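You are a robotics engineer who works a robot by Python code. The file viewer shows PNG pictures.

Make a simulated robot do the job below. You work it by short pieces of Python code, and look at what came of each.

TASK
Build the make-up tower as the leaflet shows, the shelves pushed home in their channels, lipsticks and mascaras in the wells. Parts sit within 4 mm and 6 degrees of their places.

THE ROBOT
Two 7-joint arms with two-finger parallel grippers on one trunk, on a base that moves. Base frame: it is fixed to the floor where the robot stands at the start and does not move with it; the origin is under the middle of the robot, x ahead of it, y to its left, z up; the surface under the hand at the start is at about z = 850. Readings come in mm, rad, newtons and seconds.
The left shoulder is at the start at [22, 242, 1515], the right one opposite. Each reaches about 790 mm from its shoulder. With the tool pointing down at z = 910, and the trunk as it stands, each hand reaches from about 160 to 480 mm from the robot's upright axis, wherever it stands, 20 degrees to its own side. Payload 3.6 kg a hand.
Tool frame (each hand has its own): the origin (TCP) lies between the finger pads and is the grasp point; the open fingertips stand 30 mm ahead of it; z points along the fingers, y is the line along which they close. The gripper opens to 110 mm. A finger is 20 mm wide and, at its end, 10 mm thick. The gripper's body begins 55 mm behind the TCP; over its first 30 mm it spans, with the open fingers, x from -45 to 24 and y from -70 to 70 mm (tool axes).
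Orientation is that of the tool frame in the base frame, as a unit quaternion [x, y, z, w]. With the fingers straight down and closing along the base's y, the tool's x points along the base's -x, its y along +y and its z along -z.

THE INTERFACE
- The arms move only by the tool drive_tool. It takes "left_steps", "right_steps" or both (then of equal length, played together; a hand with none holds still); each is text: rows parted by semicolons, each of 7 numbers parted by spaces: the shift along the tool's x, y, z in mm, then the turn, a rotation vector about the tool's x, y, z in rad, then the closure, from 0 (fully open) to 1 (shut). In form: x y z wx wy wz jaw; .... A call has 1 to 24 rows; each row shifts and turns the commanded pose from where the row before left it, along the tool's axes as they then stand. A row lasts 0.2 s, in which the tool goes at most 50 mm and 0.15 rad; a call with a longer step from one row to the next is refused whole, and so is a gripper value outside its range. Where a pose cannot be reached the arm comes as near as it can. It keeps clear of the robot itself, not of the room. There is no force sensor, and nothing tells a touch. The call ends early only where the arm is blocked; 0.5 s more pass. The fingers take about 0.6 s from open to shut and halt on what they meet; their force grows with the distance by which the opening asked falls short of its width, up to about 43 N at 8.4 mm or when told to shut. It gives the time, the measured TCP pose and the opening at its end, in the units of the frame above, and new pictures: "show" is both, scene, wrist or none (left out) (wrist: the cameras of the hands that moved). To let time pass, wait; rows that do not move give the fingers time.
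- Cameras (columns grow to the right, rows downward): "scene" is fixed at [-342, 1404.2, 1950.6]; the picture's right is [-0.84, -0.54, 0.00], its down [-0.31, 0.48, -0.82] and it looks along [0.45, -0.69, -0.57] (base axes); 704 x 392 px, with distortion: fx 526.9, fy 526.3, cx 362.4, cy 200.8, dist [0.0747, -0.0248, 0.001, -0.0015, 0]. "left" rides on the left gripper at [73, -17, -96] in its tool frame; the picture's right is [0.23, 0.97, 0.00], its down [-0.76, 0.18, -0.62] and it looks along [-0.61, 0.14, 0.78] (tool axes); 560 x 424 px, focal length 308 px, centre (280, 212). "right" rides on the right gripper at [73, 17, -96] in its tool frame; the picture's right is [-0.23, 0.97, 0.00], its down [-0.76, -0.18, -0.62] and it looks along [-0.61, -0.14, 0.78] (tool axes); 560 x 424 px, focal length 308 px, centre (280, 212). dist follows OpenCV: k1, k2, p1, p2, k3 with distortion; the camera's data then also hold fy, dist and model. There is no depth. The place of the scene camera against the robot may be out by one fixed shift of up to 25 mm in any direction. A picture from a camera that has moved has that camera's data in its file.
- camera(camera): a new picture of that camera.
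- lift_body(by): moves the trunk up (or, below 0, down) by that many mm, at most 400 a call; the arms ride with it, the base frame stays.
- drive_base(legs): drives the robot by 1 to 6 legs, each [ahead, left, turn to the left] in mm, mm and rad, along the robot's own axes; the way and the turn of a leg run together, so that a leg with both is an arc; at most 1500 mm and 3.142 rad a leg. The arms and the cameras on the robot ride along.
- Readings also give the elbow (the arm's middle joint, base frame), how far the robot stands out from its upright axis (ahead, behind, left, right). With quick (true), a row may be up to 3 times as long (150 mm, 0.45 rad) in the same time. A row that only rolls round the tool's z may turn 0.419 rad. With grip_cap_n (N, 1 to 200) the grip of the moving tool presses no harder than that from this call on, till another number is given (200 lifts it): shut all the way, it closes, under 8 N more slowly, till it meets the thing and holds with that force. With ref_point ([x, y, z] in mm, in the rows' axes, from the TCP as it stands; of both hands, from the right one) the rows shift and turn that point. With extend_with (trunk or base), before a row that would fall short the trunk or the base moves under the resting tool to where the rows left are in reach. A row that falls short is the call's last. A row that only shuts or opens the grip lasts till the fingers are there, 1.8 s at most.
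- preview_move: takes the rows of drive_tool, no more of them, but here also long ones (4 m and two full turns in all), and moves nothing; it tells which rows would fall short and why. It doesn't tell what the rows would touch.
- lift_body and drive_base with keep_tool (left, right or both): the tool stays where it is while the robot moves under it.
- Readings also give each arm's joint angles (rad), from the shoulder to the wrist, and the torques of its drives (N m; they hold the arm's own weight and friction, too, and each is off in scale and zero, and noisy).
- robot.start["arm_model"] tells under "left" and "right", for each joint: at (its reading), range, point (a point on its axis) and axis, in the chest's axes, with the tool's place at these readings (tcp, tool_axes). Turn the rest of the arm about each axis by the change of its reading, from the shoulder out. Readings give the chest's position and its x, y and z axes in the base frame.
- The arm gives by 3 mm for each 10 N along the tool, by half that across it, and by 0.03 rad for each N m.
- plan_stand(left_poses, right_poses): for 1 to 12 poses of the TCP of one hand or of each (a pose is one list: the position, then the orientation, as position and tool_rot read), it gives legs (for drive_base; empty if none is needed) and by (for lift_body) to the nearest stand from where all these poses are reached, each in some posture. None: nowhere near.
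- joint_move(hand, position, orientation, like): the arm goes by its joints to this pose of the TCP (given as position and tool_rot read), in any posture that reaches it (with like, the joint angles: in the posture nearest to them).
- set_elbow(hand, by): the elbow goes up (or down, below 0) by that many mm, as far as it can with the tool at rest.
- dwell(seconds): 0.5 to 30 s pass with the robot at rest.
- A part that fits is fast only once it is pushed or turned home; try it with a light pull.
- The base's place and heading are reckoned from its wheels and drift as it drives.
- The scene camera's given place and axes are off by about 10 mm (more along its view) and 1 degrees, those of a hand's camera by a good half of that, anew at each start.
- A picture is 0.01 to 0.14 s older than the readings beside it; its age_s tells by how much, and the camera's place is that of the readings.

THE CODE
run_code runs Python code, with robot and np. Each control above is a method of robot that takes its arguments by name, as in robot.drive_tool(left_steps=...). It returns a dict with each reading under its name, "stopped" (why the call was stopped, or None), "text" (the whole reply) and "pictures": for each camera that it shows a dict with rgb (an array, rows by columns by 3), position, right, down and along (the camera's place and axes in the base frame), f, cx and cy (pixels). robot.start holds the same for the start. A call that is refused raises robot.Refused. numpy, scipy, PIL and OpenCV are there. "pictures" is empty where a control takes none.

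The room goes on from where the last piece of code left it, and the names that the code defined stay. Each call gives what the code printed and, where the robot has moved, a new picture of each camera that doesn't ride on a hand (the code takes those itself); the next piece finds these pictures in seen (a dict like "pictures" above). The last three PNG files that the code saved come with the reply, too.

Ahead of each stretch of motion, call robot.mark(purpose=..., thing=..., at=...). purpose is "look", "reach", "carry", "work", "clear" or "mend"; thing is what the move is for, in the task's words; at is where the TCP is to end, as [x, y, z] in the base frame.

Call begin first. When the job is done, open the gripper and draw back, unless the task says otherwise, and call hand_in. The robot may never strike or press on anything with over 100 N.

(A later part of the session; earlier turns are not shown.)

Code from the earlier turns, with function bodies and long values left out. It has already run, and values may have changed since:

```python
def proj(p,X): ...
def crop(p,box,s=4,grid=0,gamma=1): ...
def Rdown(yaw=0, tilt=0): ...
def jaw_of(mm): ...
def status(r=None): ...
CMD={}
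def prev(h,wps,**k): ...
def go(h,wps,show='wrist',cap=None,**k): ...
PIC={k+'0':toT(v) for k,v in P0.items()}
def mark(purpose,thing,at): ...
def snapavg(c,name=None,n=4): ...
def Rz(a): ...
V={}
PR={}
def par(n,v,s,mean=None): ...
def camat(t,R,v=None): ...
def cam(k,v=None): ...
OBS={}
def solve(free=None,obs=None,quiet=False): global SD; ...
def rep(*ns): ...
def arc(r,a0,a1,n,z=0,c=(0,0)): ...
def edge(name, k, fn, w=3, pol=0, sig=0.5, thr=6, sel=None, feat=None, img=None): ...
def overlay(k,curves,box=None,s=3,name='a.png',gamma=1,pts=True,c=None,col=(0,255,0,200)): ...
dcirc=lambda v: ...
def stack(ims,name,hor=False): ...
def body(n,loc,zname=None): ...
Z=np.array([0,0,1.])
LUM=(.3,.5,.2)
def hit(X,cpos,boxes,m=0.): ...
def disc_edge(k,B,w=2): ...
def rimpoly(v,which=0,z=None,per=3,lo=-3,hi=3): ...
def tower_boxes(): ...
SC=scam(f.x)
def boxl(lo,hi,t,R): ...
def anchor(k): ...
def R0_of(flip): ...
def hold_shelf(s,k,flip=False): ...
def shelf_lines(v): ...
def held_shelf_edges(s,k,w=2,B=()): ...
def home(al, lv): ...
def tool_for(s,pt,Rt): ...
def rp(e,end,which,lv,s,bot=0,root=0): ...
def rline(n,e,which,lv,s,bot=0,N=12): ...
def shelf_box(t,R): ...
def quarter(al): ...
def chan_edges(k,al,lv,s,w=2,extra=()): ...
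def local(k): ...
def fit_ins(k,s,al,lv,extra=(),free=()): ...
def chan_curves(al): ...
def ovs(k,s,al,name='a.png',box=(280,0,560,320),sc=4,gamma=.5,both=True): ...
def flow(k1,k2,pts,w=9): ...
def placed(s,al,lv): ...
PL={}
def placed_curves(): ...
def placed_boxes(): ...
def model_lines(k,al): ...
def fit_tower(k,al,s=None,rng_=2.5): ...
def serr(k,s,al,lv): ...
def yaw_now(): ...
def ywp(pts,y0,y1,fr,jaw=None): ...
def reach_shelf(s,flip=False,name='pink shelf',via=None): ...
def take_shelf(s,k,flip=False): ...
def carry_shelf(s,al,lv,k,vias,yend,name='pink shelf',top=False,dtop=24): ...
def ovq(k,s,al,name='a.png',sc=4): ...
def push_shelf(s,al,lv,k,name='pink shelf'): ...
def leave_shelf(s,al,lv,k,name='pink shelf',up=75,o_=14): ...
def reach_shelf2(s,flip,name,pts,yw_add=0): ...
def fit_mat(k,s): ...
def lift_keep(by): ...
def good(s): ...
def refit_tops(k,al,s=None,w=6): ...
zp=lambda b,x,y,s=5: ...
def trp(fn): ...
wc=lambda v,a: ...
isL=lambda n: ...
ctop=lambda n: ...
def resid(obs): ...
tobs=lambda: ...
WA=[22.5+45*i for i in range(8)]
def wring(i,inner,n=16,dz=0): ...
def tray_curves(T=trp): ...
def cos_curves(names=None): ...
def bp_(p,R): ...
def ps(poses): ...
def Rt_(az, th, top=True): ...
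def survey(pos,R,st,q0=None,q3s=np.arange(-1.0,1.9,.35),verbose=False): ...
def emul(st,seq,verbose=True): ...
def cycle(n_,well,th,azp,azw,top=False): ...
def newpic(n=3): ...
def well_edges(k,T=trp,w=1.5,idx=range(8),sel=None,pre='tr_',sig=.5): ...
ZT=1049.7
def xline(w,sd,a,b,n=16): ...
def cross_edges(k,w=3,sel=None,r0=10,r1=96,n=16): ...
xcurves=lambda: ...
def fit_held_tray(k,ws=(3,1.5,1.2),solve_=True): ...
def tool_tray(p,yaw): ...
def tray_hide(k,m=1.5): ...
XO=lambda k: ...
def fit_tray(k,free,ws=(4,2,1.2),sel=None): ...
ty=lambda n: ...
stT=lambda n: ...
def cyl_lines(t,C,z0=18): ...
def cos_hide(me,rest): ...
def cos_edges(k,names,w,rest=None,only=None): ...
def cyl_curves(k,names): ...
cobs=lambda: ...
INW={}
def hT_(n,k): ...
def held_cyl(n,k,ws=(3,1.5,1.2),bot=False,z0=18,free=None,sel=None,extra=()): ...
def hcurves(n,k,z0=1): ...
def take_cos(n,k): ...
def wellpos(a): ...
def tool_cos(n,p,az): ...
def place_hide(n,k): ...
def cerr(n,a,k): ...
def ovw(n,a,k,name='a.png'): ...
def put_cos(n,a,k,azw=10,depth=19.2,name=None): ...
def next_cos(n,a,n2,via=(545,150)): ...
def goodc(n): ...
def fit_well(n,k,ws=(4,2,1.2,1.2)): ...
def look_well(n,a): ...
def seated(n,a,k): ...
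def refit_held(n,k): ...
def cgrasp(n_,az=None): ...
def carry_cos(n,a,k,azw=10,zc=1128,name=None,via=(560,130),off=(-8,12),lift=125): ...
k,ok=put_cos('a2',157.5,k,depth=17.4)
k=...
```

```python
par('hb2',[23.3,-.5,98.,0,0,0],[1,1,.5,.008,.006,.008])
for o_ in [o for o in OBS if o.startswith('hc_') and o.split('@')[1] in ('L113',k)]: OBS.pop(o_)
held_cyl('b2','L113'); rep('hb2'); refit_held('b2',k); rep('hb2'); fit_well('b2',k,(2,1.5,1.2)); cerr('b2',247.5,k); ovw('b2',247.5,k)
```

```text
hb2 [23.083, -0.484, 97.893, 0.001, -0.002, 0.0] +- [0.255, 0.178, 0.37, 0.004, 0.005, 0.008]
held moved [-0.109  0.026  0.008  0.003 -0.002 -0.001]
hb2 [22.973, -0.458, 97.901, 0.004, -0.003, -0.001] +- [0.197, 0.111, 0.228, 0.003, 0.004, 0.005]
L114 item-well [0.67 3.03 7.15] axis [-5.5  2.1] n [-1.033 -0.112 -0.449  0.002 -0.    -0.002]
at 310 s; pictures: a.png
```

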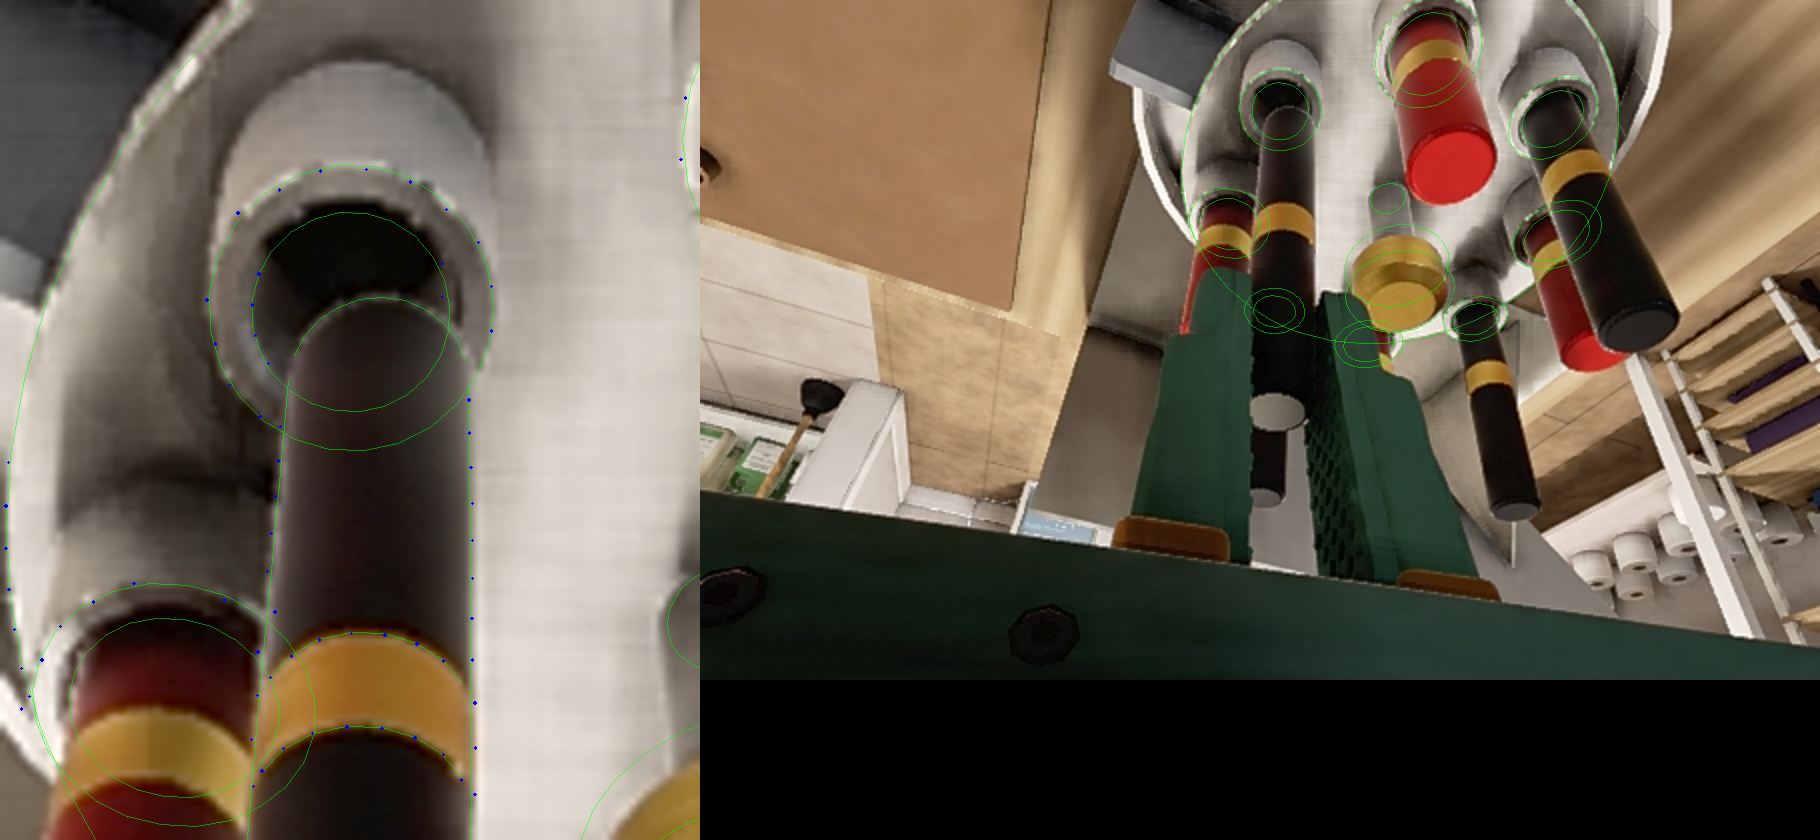

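```python
k,ok=put_cos('b2',247.5,k,depth=17.4); ovw('b2',247.5,k,'c.png'); print(ok,seated('b2',247.5,k))
```

```text
rim F [ 1.7 -0.5 -0.5]
bottom F [-2.4 -2.6 -5.3]
L115 item-well [  0.07  -0.89 -15.41] axis [-7.7  4.1] n [-1.361e+00  1.240e-01 -5.020e-01  1.000e-03  1.000e-03 -2.000e-03]
True True
at 313 s; pictures: scene, c.png
```

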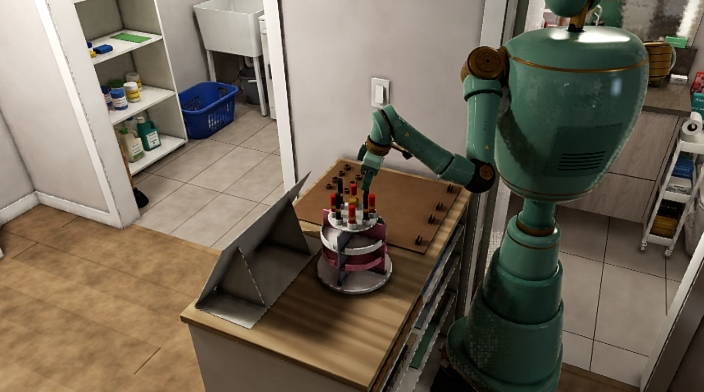

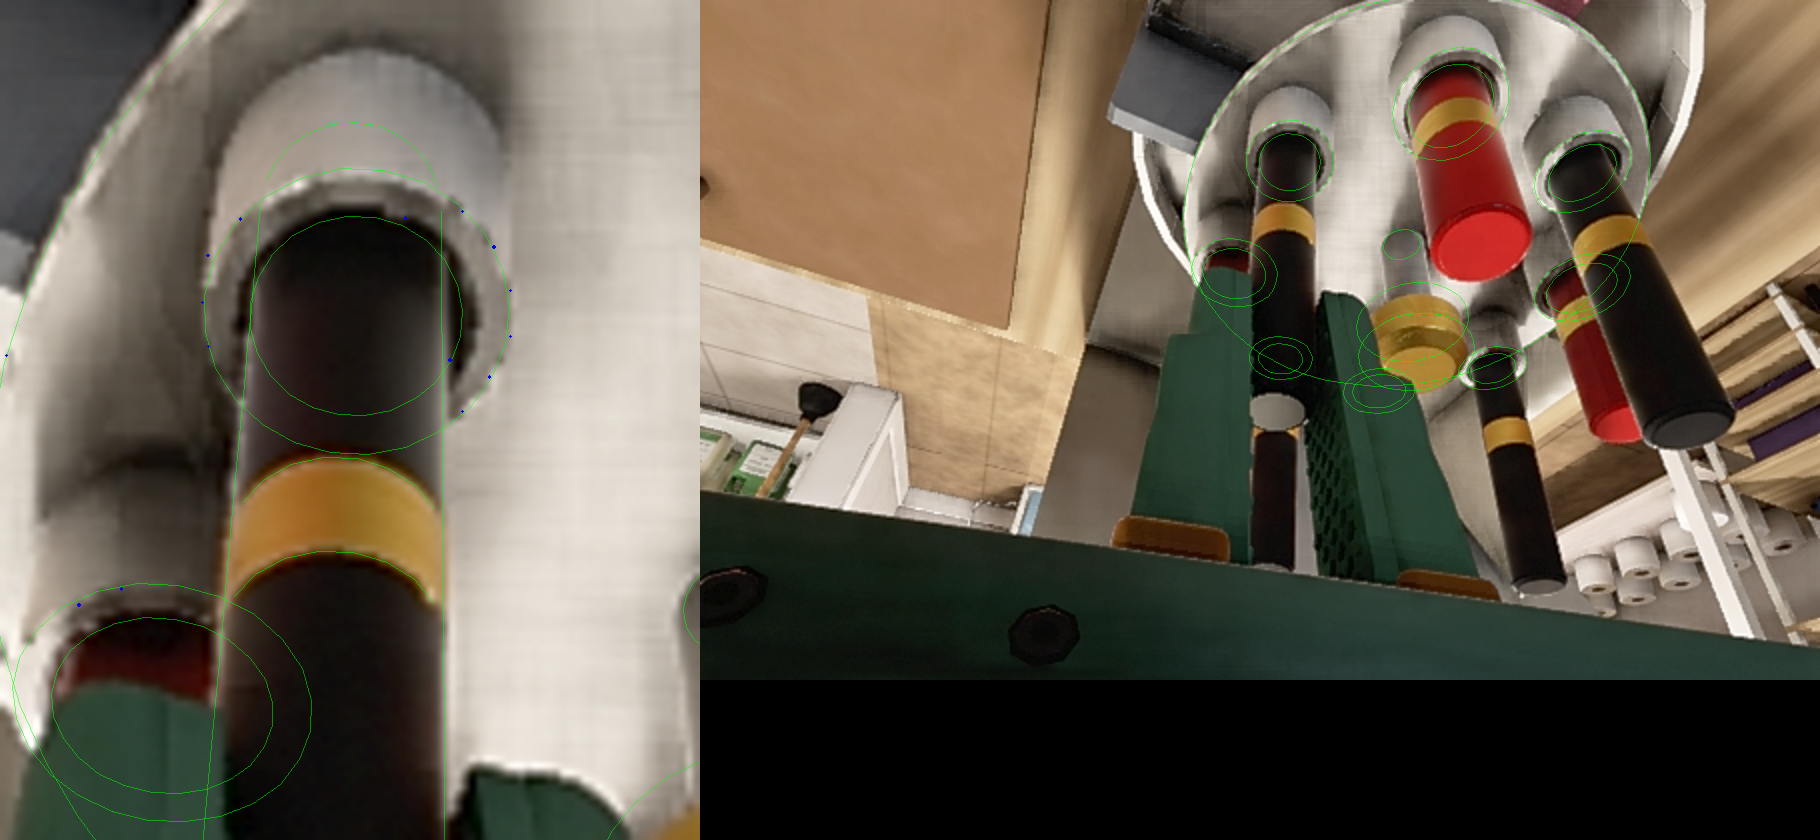

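```python
p0,R0_=CMD['left']; j=jaw_of(26.4); end=np.array([480,140,1235.])
wp=[(p0+36*Z,None,j,22),(np.r_[p0[:2],1214],None,j),((440,225,1228),Rdown(42,17),.4),(end,Rdown(100,20),0.)]
rr_=prev('left',wp,blend=20)
if 'every row' in rr_['text']:
    mark('clear','mascara',end); go('left',[(None,None,j)],show=None); INW['b2']=247.5
    go('left',wp,show=None,blend=20); status()
    k=newpic(6); kF=k
    overlay(k,[],(100,0,480,330),4,'a.png',gamma=.7,pts=False)
    p_=snapavg('scene','S10',8); crop(p_,(300,165,410,305),9,gamma=.7).save('b.png')
```

```text
15 rows: left hand would fall short: row 11, 12, 13, 14, 15 (row 11: joint 1, 7 at its end (1 is at the shoulder); short by 9.0 mm and 0.087 rad; another posture of the arm reaches the last pose; with extend_with the robot looks for a place from which the rows are in reach)
at 313 s; pictures: scene
```

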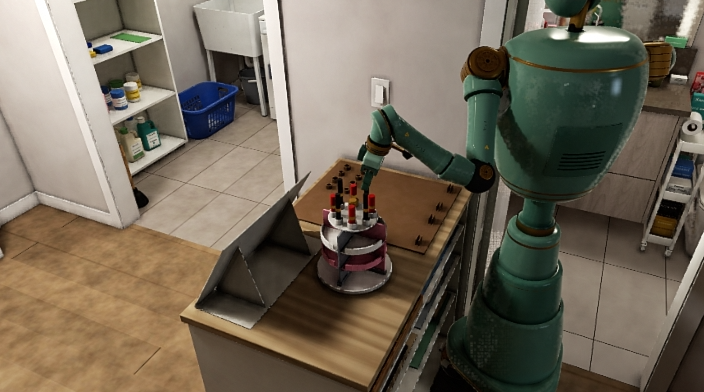

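```python
for end,az,th in [((470,150,1225),75,15),((460,160,1220),70,12),((450,165,1220),62,15),((490,150,1220),80,12)]:
    end=np.array(end,float); R_=Rdown(az,th)
    wp=[(p0+36*Z,None,j,22),(np.r_[p0[:2],1212],None,j),(end,R_,0.)]
    print(end,az,th,proj(camat(end,R_),np.array([[430,341,1155],[430,341,1054],[430,341,868],[330,341,1000],[530,341,1000],[430,232,868]])).round().tolist()); rr_=prev('left',wp,blend=20)
```

```text
[ 470.  150. 1225.] 75 15 [[335.0, 268.0], [331.0, 190.0], [325.0, 98.0], [409.0, 158.0], [251.0, 157.0], [332.0, 20.0]]
12 rows: left hand would fall short: row 11, 12 (row 11: joint 1, 7 at its end (1 is at the shoulder); short by 7.0 mm and 0.052 rad; another posture of the arm reaches the last pose; with extend_with the robot looks for a place from which the rows are in reach)
[ 460.  160. 1220.] 70 12 [[342.0, 276.0], [335.0, 196.0], [326.0, 105.0], [415.0, 159.0], [253.0, 169.0], [325.0, 27.0]]
11 rows: every row is in reach
[ 450.  165. 1220.] 62 15 [[360.0, 262.0], [350.0, 179.0], [340.0, 85.0], [437.0, 131.0], [268.0, 159.0], [330.0, 2.0]]
10 rows: every row is in reach
[ 490.  150. 1220.] 80 12 [[338.0, 285.0], [331.0, 206.0], [323.0, 116.0], [405.0, 179.0], [251.0, 169.0], [337.0, 42.0]]
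12 rows: left hand would fall short: row 11, 12 (row 11: joint 1, 7 at its end (1 is at the shoulder); short by 7.0 mm and 0.052 rad; another posture of the arm reaches the last pose; with extend_with the robot looks for a place from which the rows are in reach)
at 313 s; pictures: scene
```

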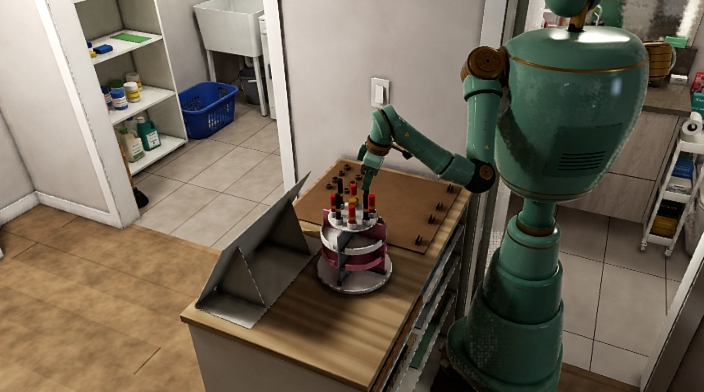

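```python
end=np.array([450,160,1220.]); wp=[(p0+36*Z,None,j,22),(np.r_[p0[:2],1212],None,j),(end,Rdown(62,15),0.)]
rr_=prev('left',wp,blend=20)
if 'every row' in rr_['text']:
    mark('clear','mascara',end); go('left',[(None,None,j)],show=None); INW['b2']=247.5
    go('left',wp,show=None,blend=20); status()
    k=newpic(8); kF=k
    overlay(k,[],(220,0,500,320),5,'a.png',gamma=.7,pts=False)
    p_=snapavg('scene','S10',8); crop(p_,(300,165,410,305),9,gamma=.7).save('b.png')
```

```text
10 rows: every row is in reach
left [ 452.9  155.5 1221.6] z [ 0.124  0.223 -0.967] y [-0.878  0.478 -0.002] open 110.0 q [-1.17  0.51  1.54  2.41  2.28 -2.63  2.87] elbow [ 220.  291. 1309.]
right [ -58.4 -376.9 1073.4] z [ 0.  0. -1.] y [0.869 0.496 0.   ] open 110.0 q [ 1.3   0.76 -1.9   2.43  1.53 -1.68  2.27] elbow [-290. -541. 1331.]
stand [ -35.8 -101.3  -60.2 1407.8] stopped None t 315.9
at 316 s; pictures: scene, a.png, b.png
```

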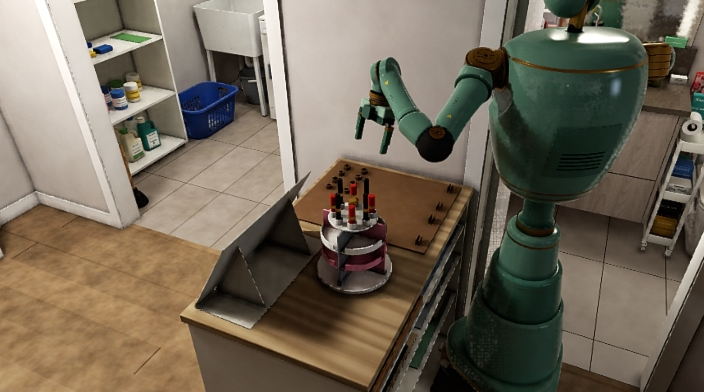

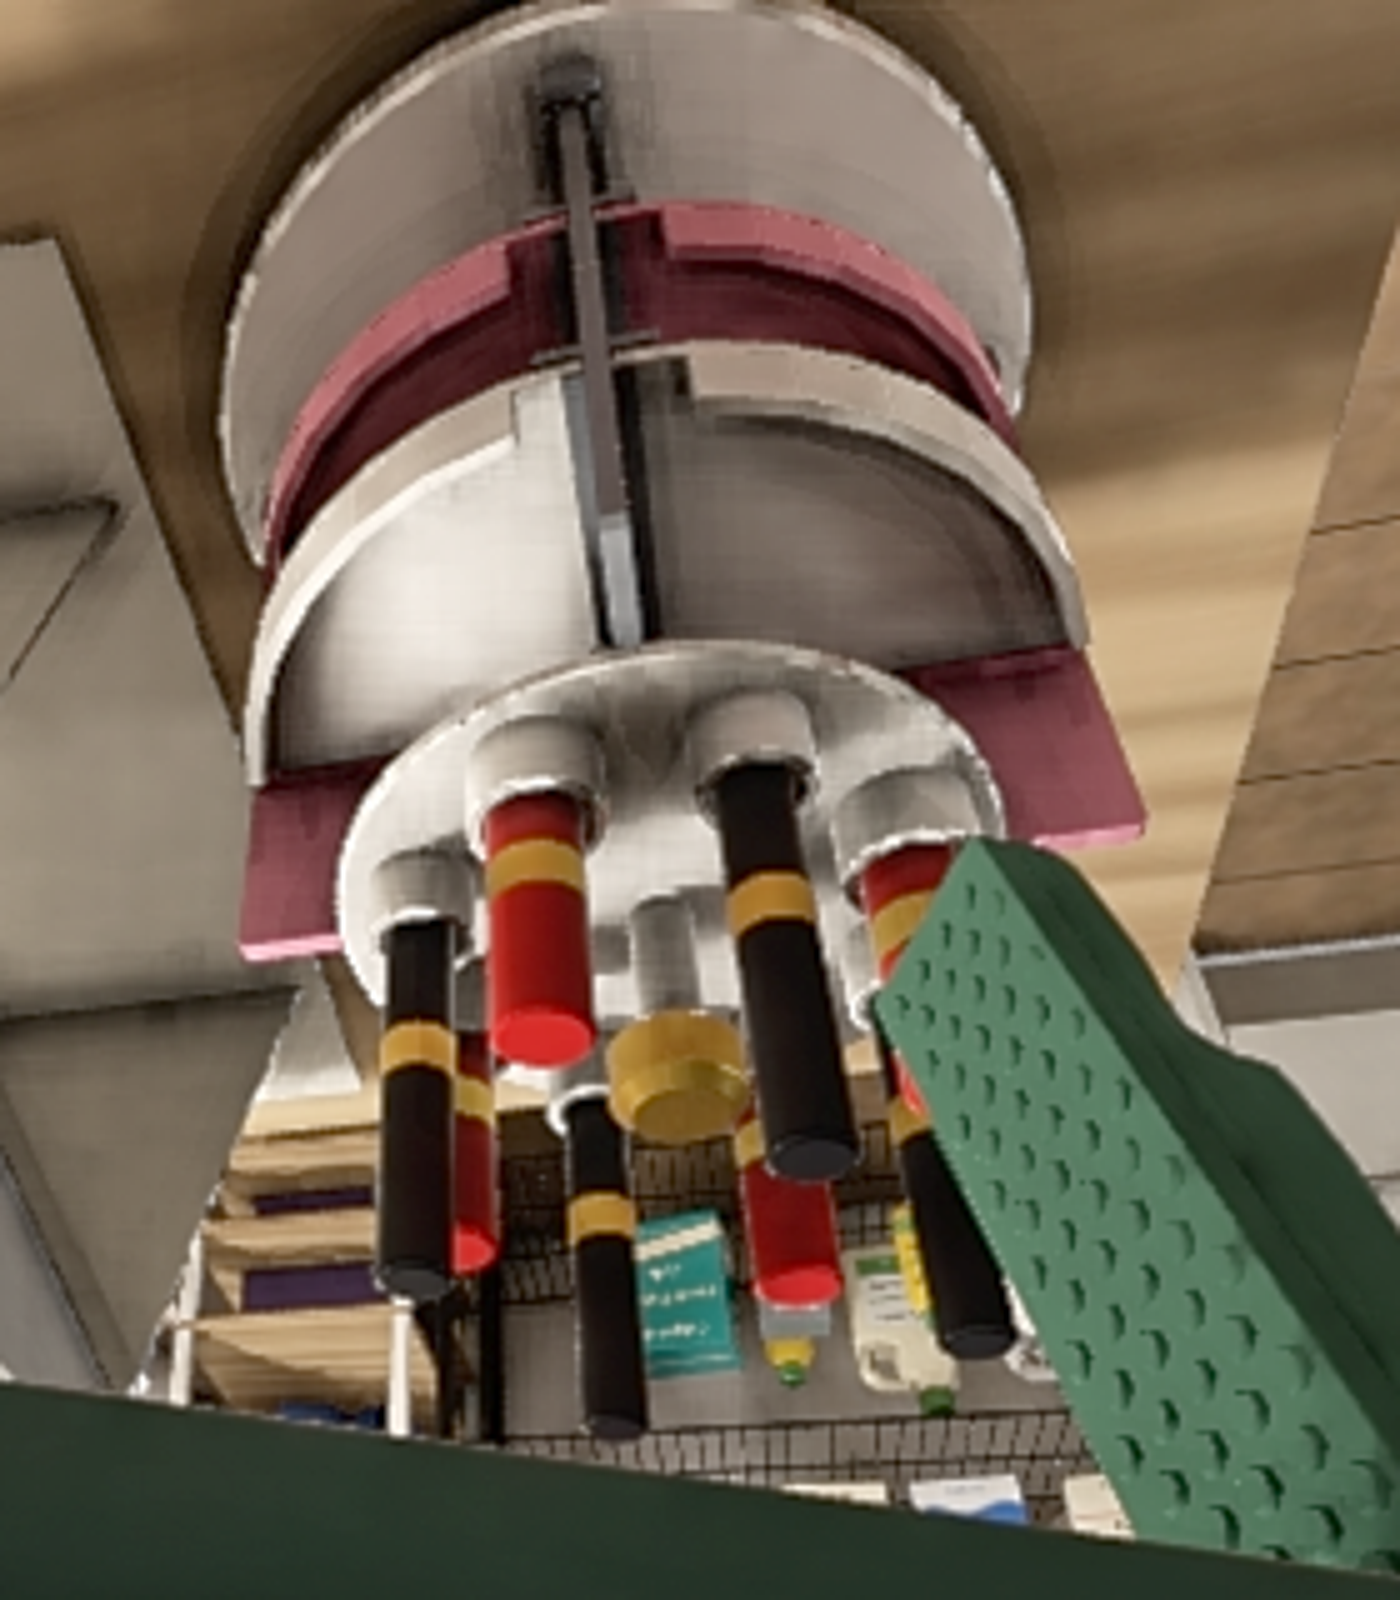

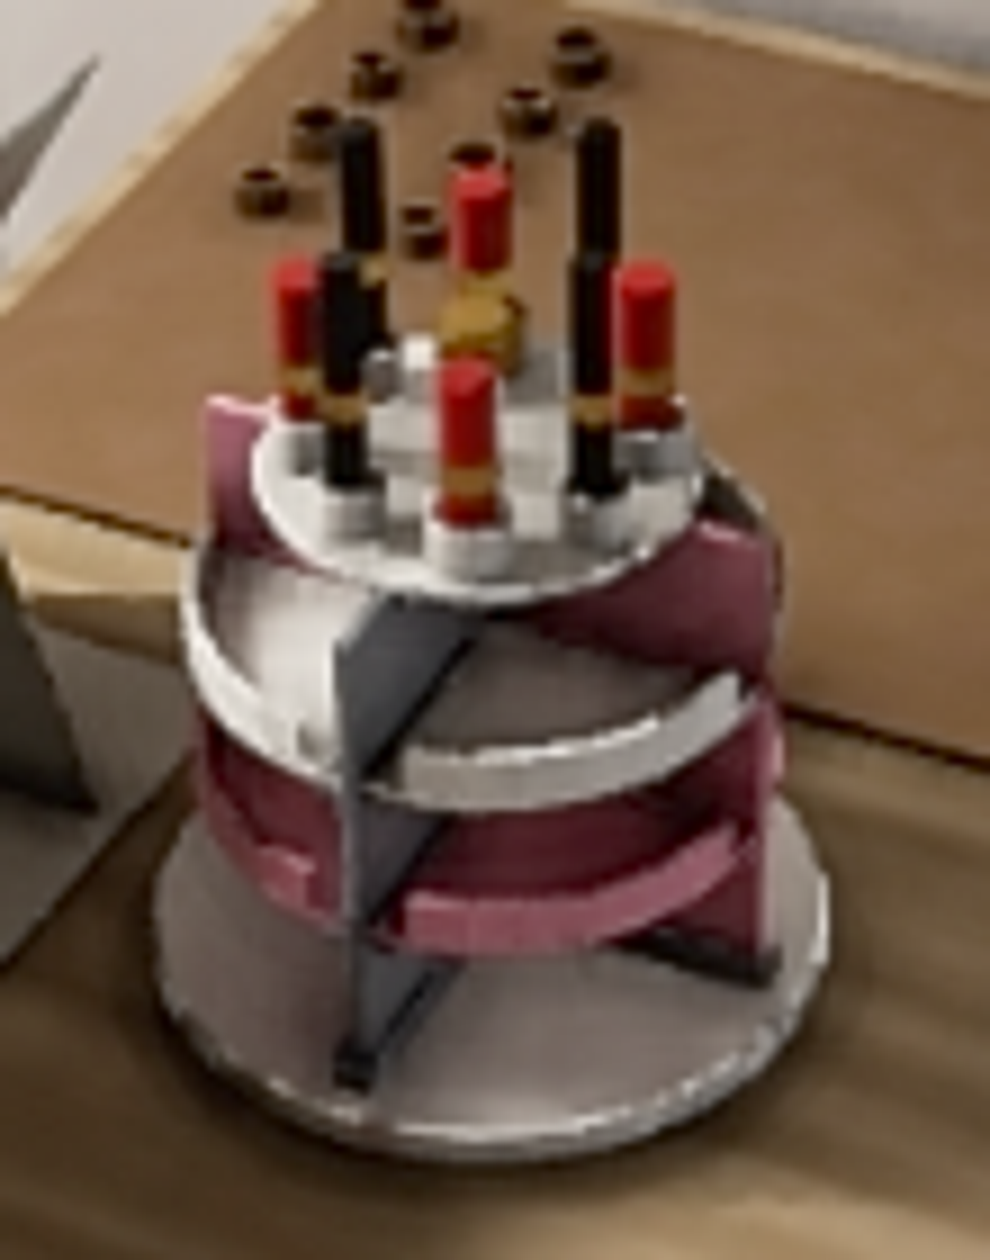

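```python
k=kF; B=tower_boxes()+placed_boxes()
print(V['disc'])
for w_ in (3,1.5):
    disc_edge(k,B,w_); solve(['n_'+k],local(k),quiet=True)
rep('n_'+k); trayfit=V['tray'].copy(); V['tray'][:]=[*V['disc'][:2],ZT-8,-.007,0,0]; V['X'][:2]=V['disc'][:2]
def ideal_cos(C):
    out=[]
    for q,a in INW.items():
        b=wellpos(a)-16.5*Z
        out+=[np.atleast_2d(fn(V))+b for nm,fn in cyl_lines(ty(q),C-b).items() if nm!='bot']
    return out
front=[np.atleast_2d(l)@Rz(V['p'+s][3]).T+V['p'+s][:3] for s in PL if PL[s][0] in (225,315) for l in shelf_lines(V)]
overlay(k,front+[dcirc(V)]+xcurves()+[trp(lambda v:arc(v['tk'][0],0,360,60,v['tk'][1]))(V)]+ideal_cos(cam(k)['position']),(255,0,465,295),6,'a.png',gamma=.7,col=(0,255,0,150),pts=False)
c_=dict(SC); c_['rgb']=PIC['S10']['rgb']
back=[np.atleast_2d(l)@Rz(V['p'+s][3]).T+V['p'+s][:3] for s in PL if PL[s][0] in (45,135) for l in shelf_lines(V)]
overlay('S10',back+[dcirc(V)]+xcurves()+[trp(lambda v:arc(v['tk'][0],0,360,60,v['tk'][1]))(V)]+ideal_cos(c_['position']),(310,170,400,300),11,'b.png',gamma=.7,c=c_,col=(0,255,0,150),pts=False)
```

```text
[430.10195754 341.43156255 868.28873009 114.82652115]
n_L116 [-0.0161, 0.7145, -0.3262, 0.0012, 0.0, -0.0001] +- [0.434, 0.449, 0.518, 0.001, 0.001, 0.001]
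at 316 s; pictures: a.png, b.png
```

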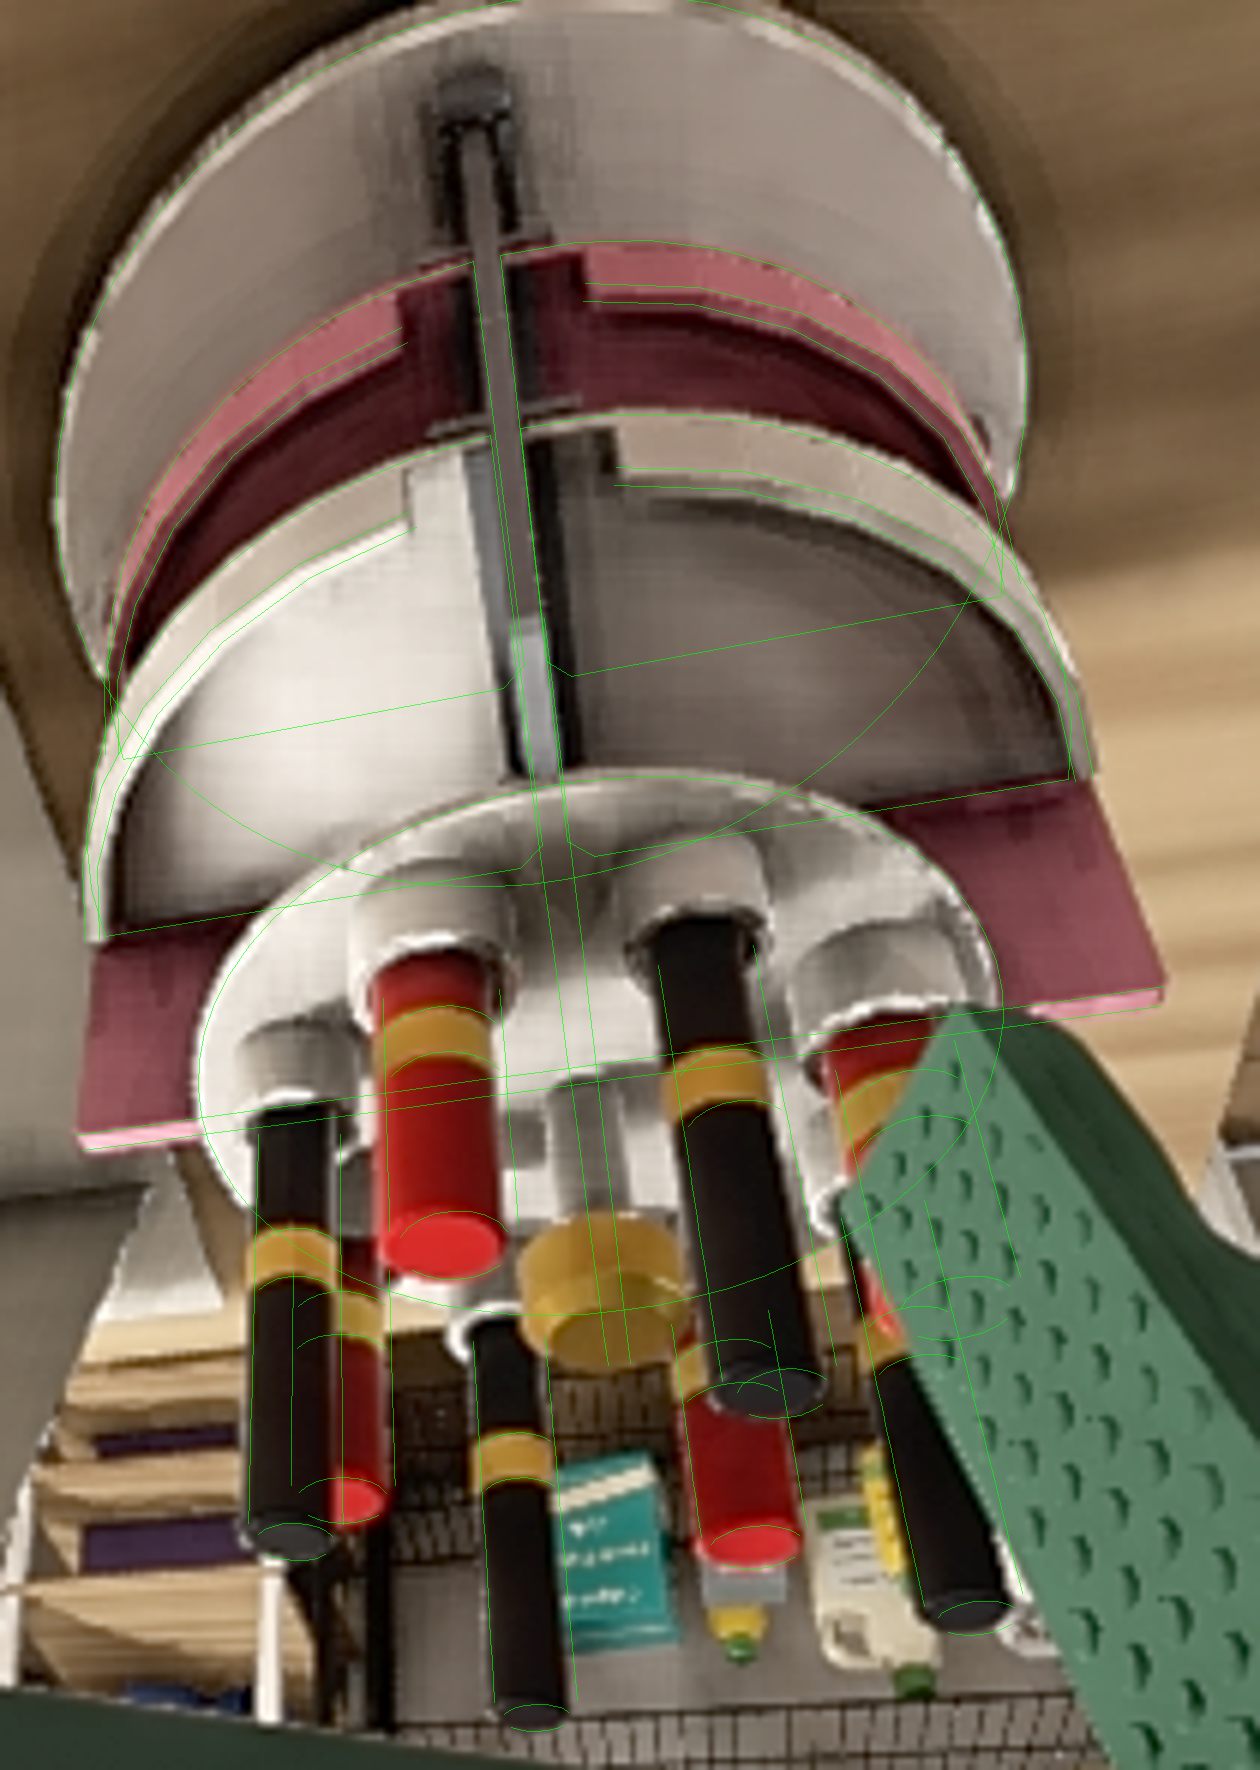

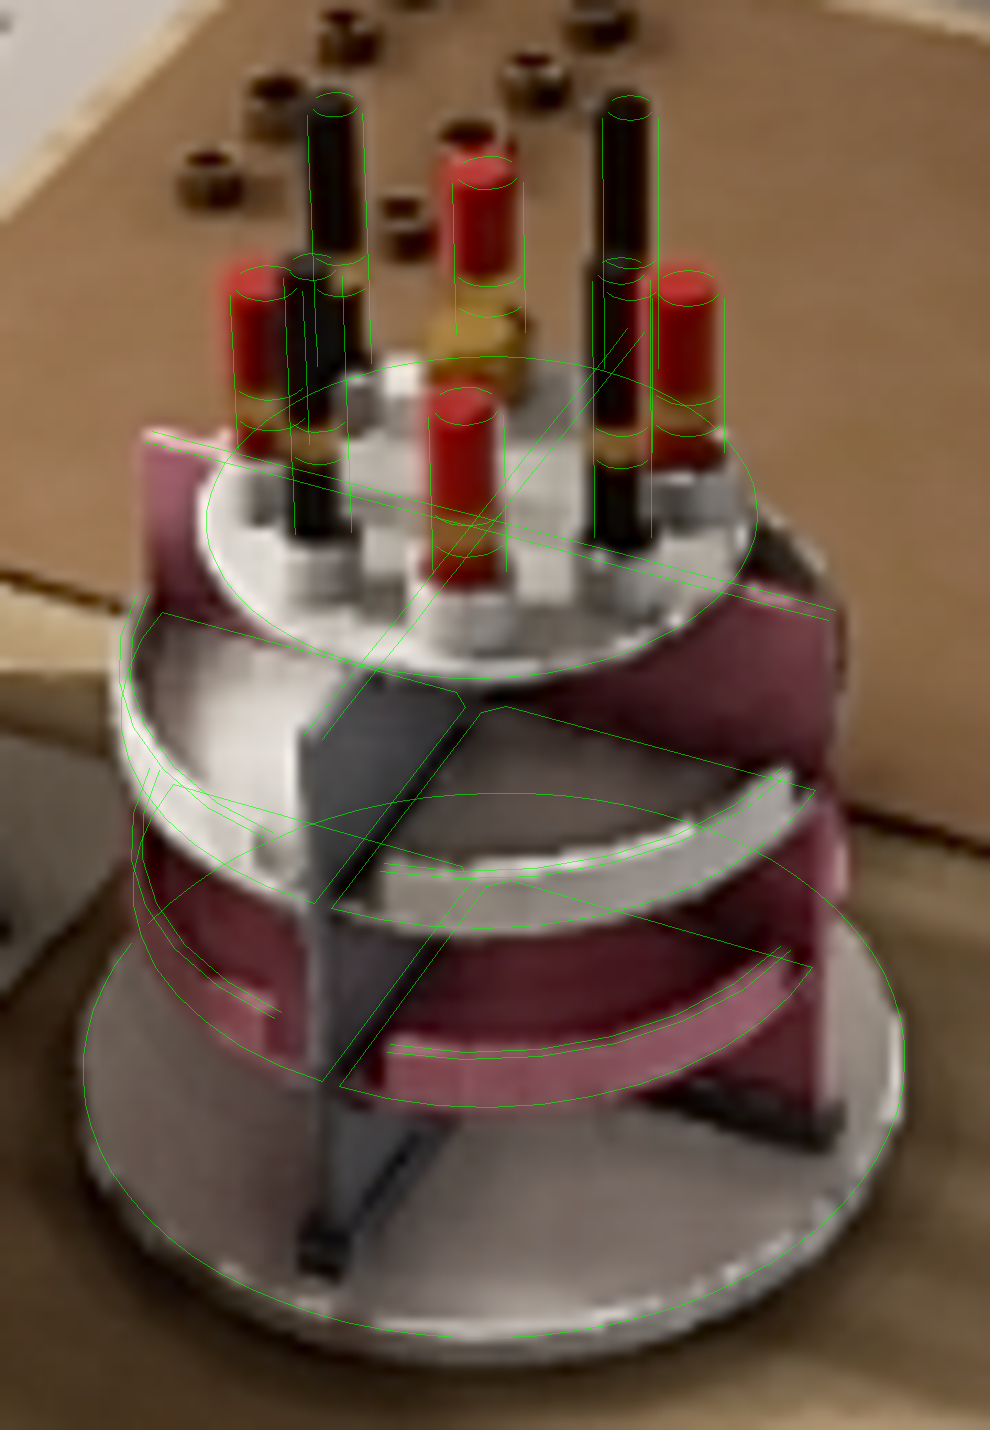

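```python
V['tray'][:]=trayfit
lw=[np.atleast_2d(l)@Rz(V['p'+s][3]).T+V['p'+s][:3] for s in ('F0','N1') for l in shelf_lines(V)[:]]
ims=[]
for kk,b_ in (('L102',(290,0,410,100)),('L87',(300,0,420,170)),('L110',(300,0,420,150))):
    ims.append(overlay(kk,lw,b_,5,None,gamma=.7,col=(0,255,0,170),pts=False))
stack(ims,'a.png',True)
overlay('L91',lw,(150,0,460,170),5,'b.png',gamma=.6,col=(0,255,0,170),pts=False)
```

```text
at 316 s; pictures: a.png, b.png
```

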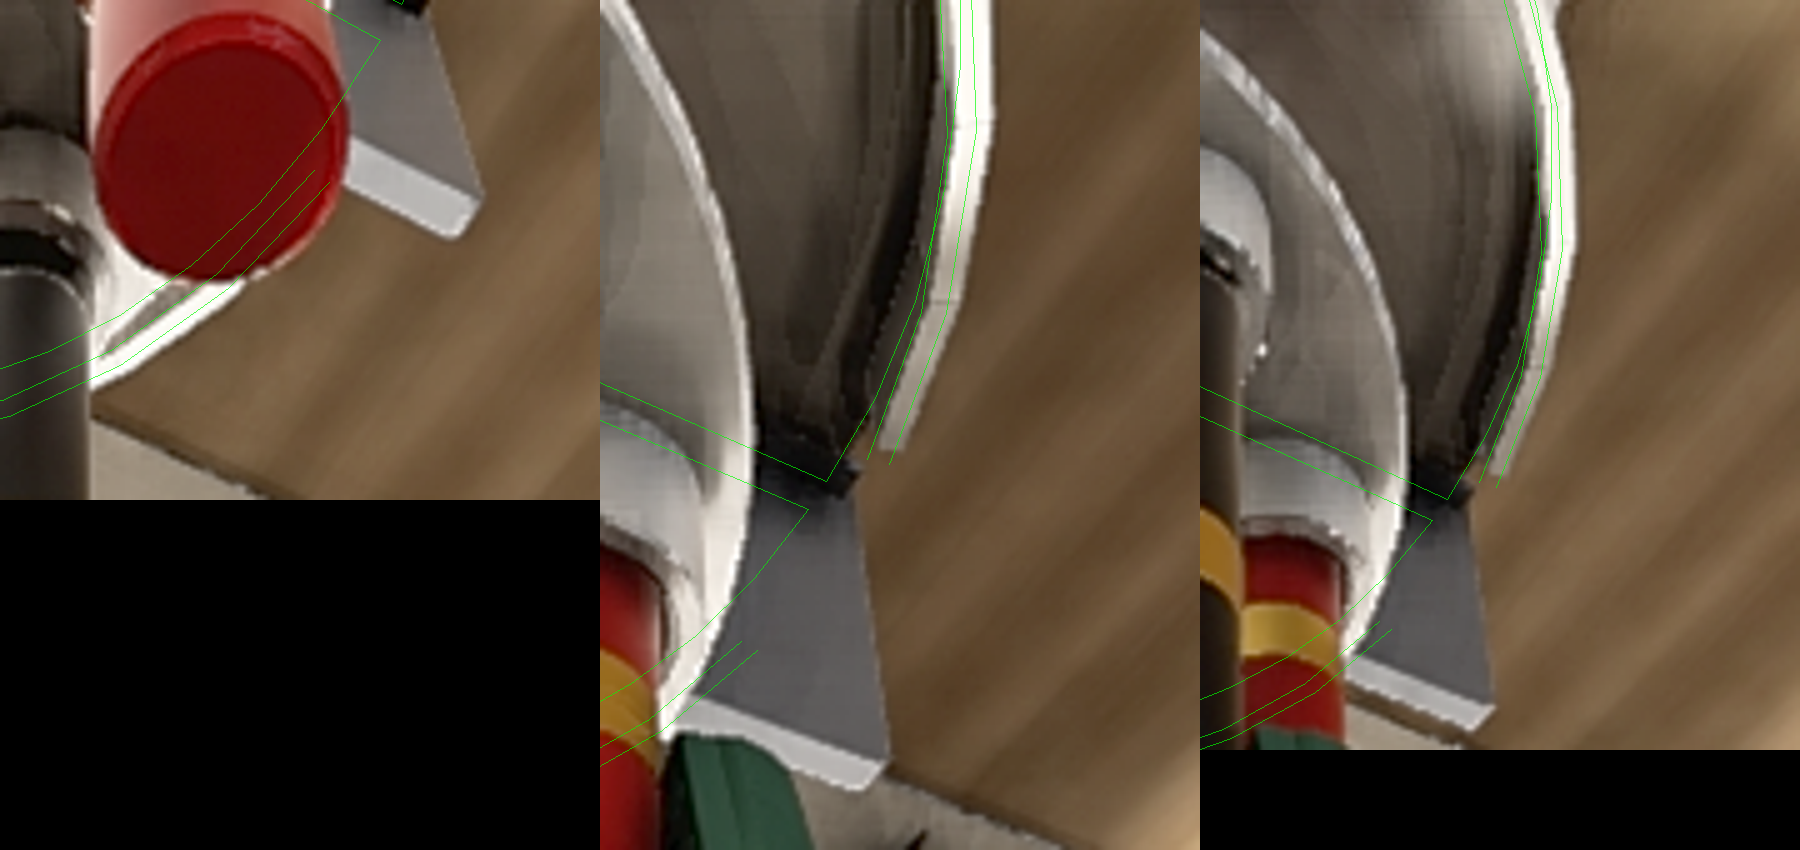

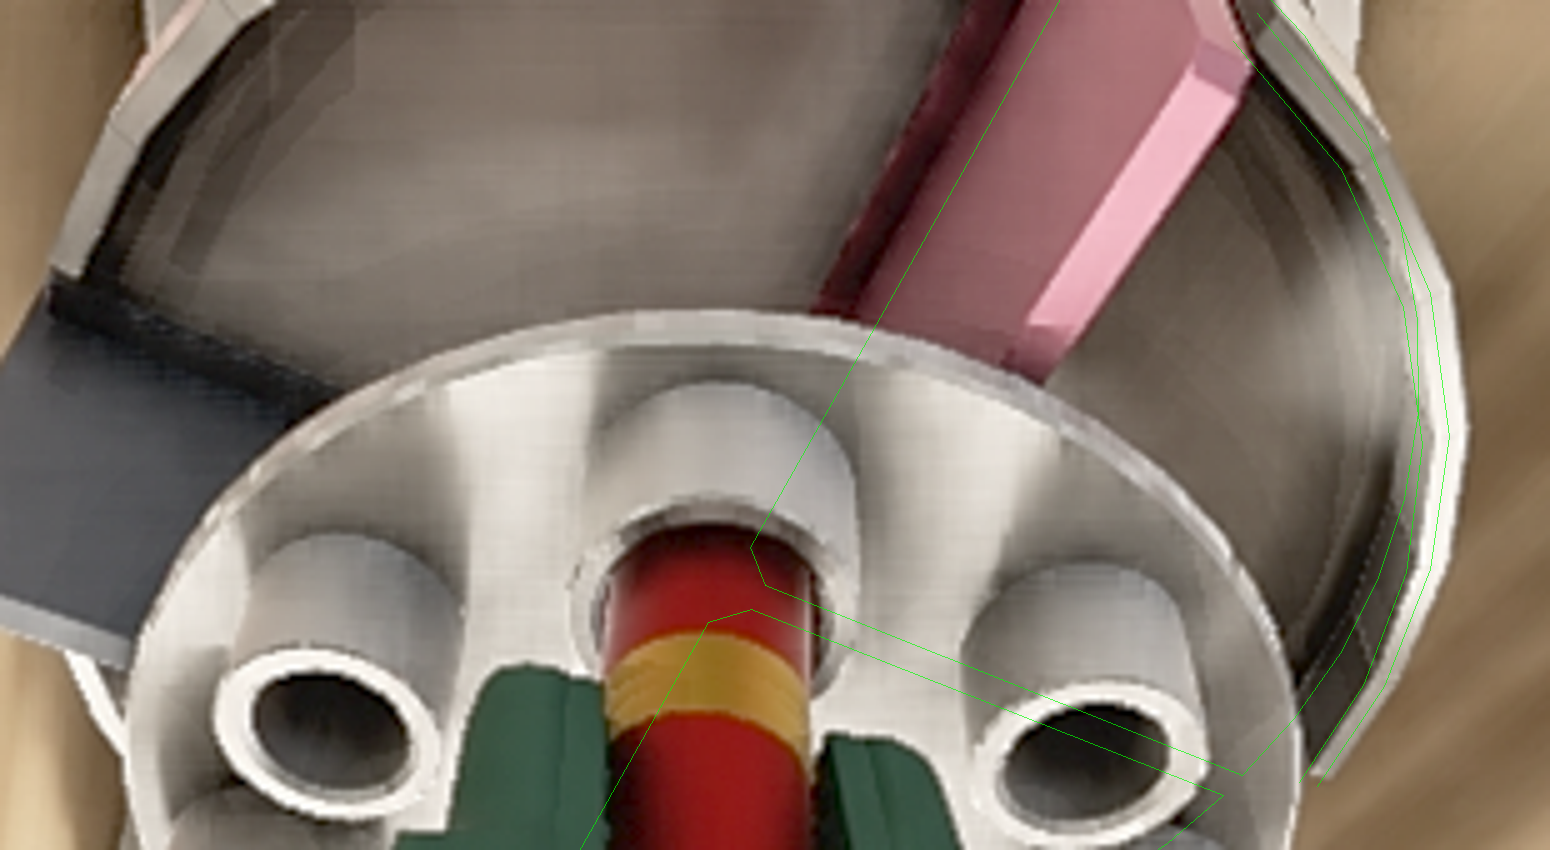

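```python
ks_=['L83','L86','L87','L90','L91','L94','L95','L98','L99','L102','L103','L106','L107','L110','L111','L114','L115','L116']
fit_well(None,'L116',(2,1.5,1.2)) if False else None
WS=['F0','N1','N3','F2']; P0={s:V['p'+s].copy() for s in WS}
for s in WS: PR['p'+s][1][:]=[3,3,.2,.02,.002,.002]
def vis(k):
    sel0=place_hide(None,k); B=tower_boxes()
    def sel(X,c):
        C=c['position']; ok=sel0(X,c)&~hit(X,C,B,1.5)
        for z_ in (1049,1054,1064,1072):
            Q=C+(X-C)*((z_-C[2])/(X[:,2]-C[2]))[:,None]; ok&=np.linalg.norm(Q[:,:2]-V['tray'][:2],axis=1)>(74.5 if z_<1060 else 70)
        return ok
    return sel
for w_ in (4,2,1.5):
    ob_=[]
    for kk in ks_[:-1]:
        for s in WS:
            ap=V['p'+s][:2]
            aw=lambda X,c,ap=ap,sl=vis(kk): sl(X,c)&((((X[:,:2]-ap)/95)*(c['position'][:2]-X[:,:2])).sum(1)/np.linalg.norm(c['position']-X,axis=1)<-.03)
            if edge('fin'+s,kk,body('p'+s,lambda v:rimpoly(v,0,None,4)),w_,pol=0,thr=14,sig=.7,sel=aw)>=2: ob_.append('fin'+s+'@'+kk)
    solve(['p'+s for s in WS],ob_,quiet=True)
for s in WS:
    mid=np.array([-35,35,0.]); a,b=V['p'+s],P0[s]; d=a[:3]+Rz(a[3])@mid-b[:3]-Rz(b[3])@mid
    print(s,PL[s],'n',sum(len(OBS[o][2]) for o in ob_ if o.startswith('fin'+s)),'shift',d.round(2),'|%.2f|'%np.linalg.norm(d),'yaw deg',np.degrees(a[3]-b[3]).round(2),'sd',SD['p'+s][[0,1,3]].round(3))
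print('tray',V['tray'][:3].round(2),'disc',V['disc'][:2].round(2))
lw=[body('p'+s,lambda v,l=l:l)(V) for s in WS for l in shelf_lines(V)]
stack([overlay(kk,lw,b_,4,None,gamma=.7,col=(0,255,0,170)) for kk,b_ in (('L102',(290,0,410,100)),('L83',(130,0,440,200)))],'a.png',True)
```

```text
F0 (45, 1) n 0 shift [0. 0. 0.] |0.00| yaw deg 0.0 sd [3.   3.   0.02]
N1 (135, 1) n 56 shift [-6.92 -5.27 -0.07] |8.70| yaw deg 1.11 sd [0.252 0.189 0.017]
N3 (225, 1) n 4 shift [0.09 0.3  0.01] |0.31| yaw deg 0.01 sd [2.891 0.833 0.02 ]
F2 (315, 1) n 64 shift [ 0.56  0.4  -0.02] |0.69| yaw deg -0.07 sd [0.327 0.189 0.018]
tray [ 430.92  341.38 1041.63] disc [430.1  341.43]
at 316 s; pictures: a.png
```

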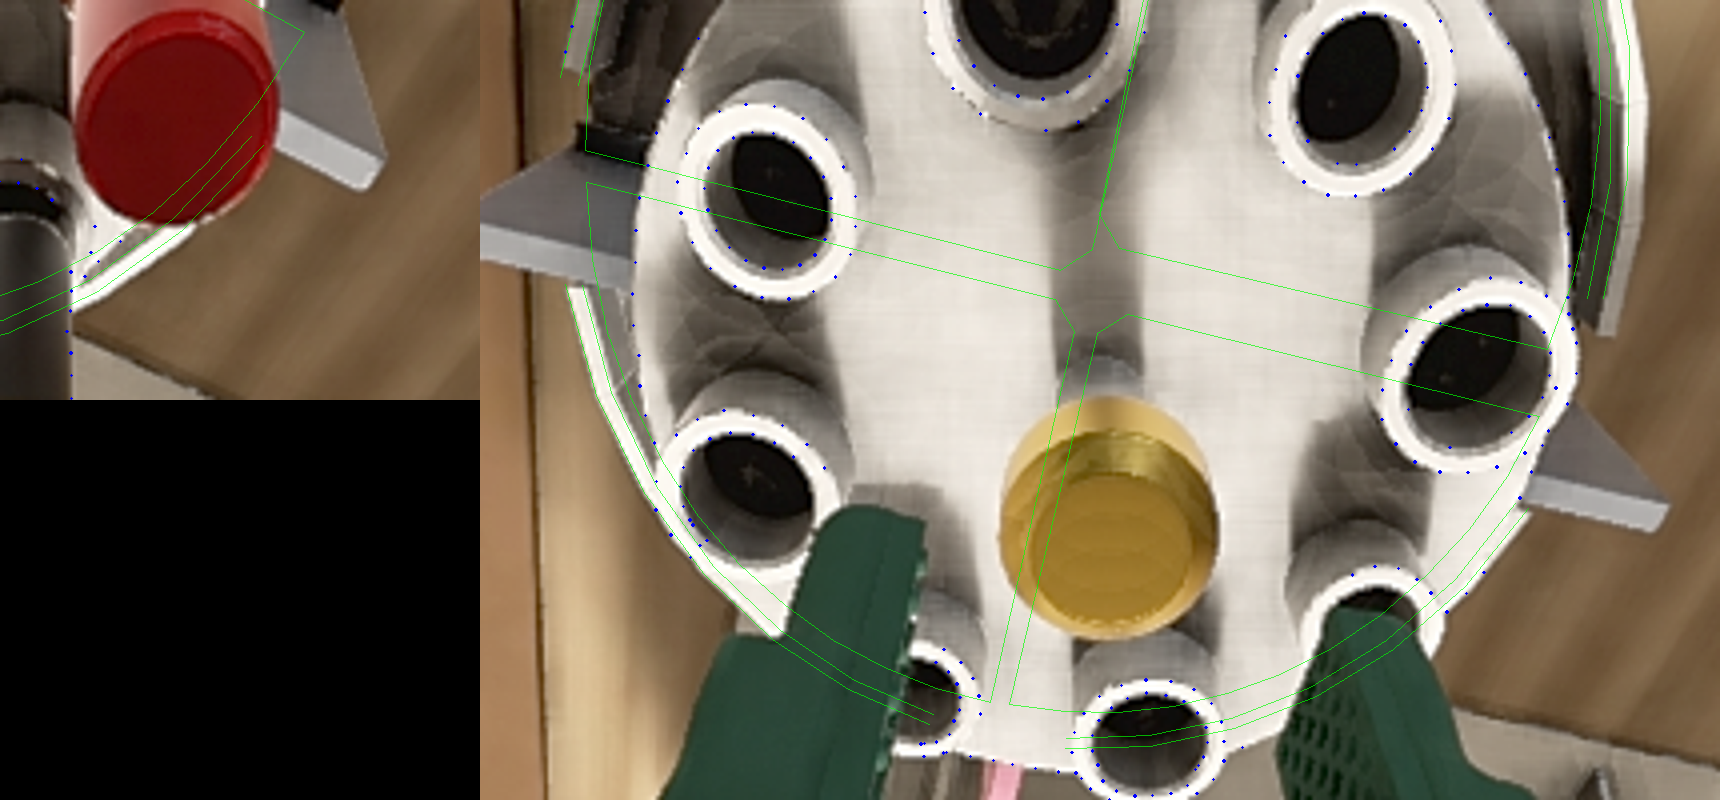

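```python
for s in WS: V['p'+s]=P0[s].copy()
for o_ in [o for o in OBS if o.startswith('fin')]: OBS.pop(o_)
def vis(k):
    sel0=place_hide(None,k); B=tower_boxes()
    def sel(X,c):
        C=c['position']; ok=sel0(X,c)&~hit(X,C,B,1.)
        Q=C+(X-C)*((1053.7-C[2])/(X[:,2]-C[2]))[:,None]; ok&=np.linalg.norm(Q[:,:2]-V['tray'][:2],axis=1)>71.5
        for z_ in (1060,1066,1072):
            Q=C+(X-C)*((z_-C[2])/(X[:,2]-C[2]))[:,None]
            for i in range(8): ok&=np.linalg.norm(Q[:,:2]-wellpos(WA[i])[:2],axis=1)>V['tw'][2+i%2]+.5
        return ok
    return sel
for w_ in (4,2.5,1.5):
    ob_=[]
    for kk in ks_[:-1]:
        for s in WS:
            ap=V['p'+s][:2]
            aw=lambda X,c,ap=ap,sl=vis(kk): sl(X,c)&((((X[:,:2]-ap)/95)*(c['position'][:2]-X[:,:2])).sum(1)/np.linalg.norm(c['position']-X,axis=1)<-.03)
            for wh,pol in ((0,1),(1,-1)):
                if wh==1 and s=='F0': continue
                if edge('fin%d'%wh+s,kk,body('p'+s,lambda v,wh=wh:rimpoly(v,wh,None,6)),w_,pol=pol,feat=LUM,thr=12,sig=.7,sel=aw)>=2: ob_.append('fin%d'%wh+s+'@'+kk)
    solve(['p'+s for s in WS],ob_,quiet=True)
for s in WS:
    mid=np.array([-35,35,0.]); a,b=V['p'+s],P0[s]; d=a[:3]+Rz(a[3])@mid-b[:3]-Rz(b[3])@mid
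    print(s,PL[s],'n',sum(len(OBS[o][2]) for o in ob_ if o[4:6]==s),'shift',d.round(2),'|%.2f|'%np.linalg.norm(d),'yaw deg',np.degrees(a[3]-b[3]).round(2),'sd',SD['p'+s][[0,1,3]].round(3))
lw=[body('p'+s,lambda v,l=l:l)(V) for s in WS for l in shelf_lines(V)]
stack([overlay(kk,lw,b_,4,None,gamma=.7,col=(0,255,0,170)) for kk,b_ in (('L102',(290,0,410,100)),('L83',(130,0,440,200)))],'a.png',True)
overlay('L91',lw,(150,0,460,170),5,'b.png',gamma=.6,col=(0,255,0,170))
```

```text
F0 (45, 1) n 18 shift [1.24 1.25 0.02] |1.77| yaw deg -0.17 sd [0.772 0.376 0.019]
N1 (135, 1) n 314 shift [-1.98  0.32  0.1 ] |2.00| yaw deg -0.05 sd [0.111 0.099 0.01 ]
N3 (225, 1) n 18 shift [0.37 0.33 0.05] |0.50| yaw deg 0.35 sd [2.895 0.795 0.018]
F2 (315, 1) n 224 shift [0.02 0.67 0.1 ] |0.67| yaw deg 0.14 sd [0.18  0.099 0.013]
at 316 s; pictures: a.png, b.png
```

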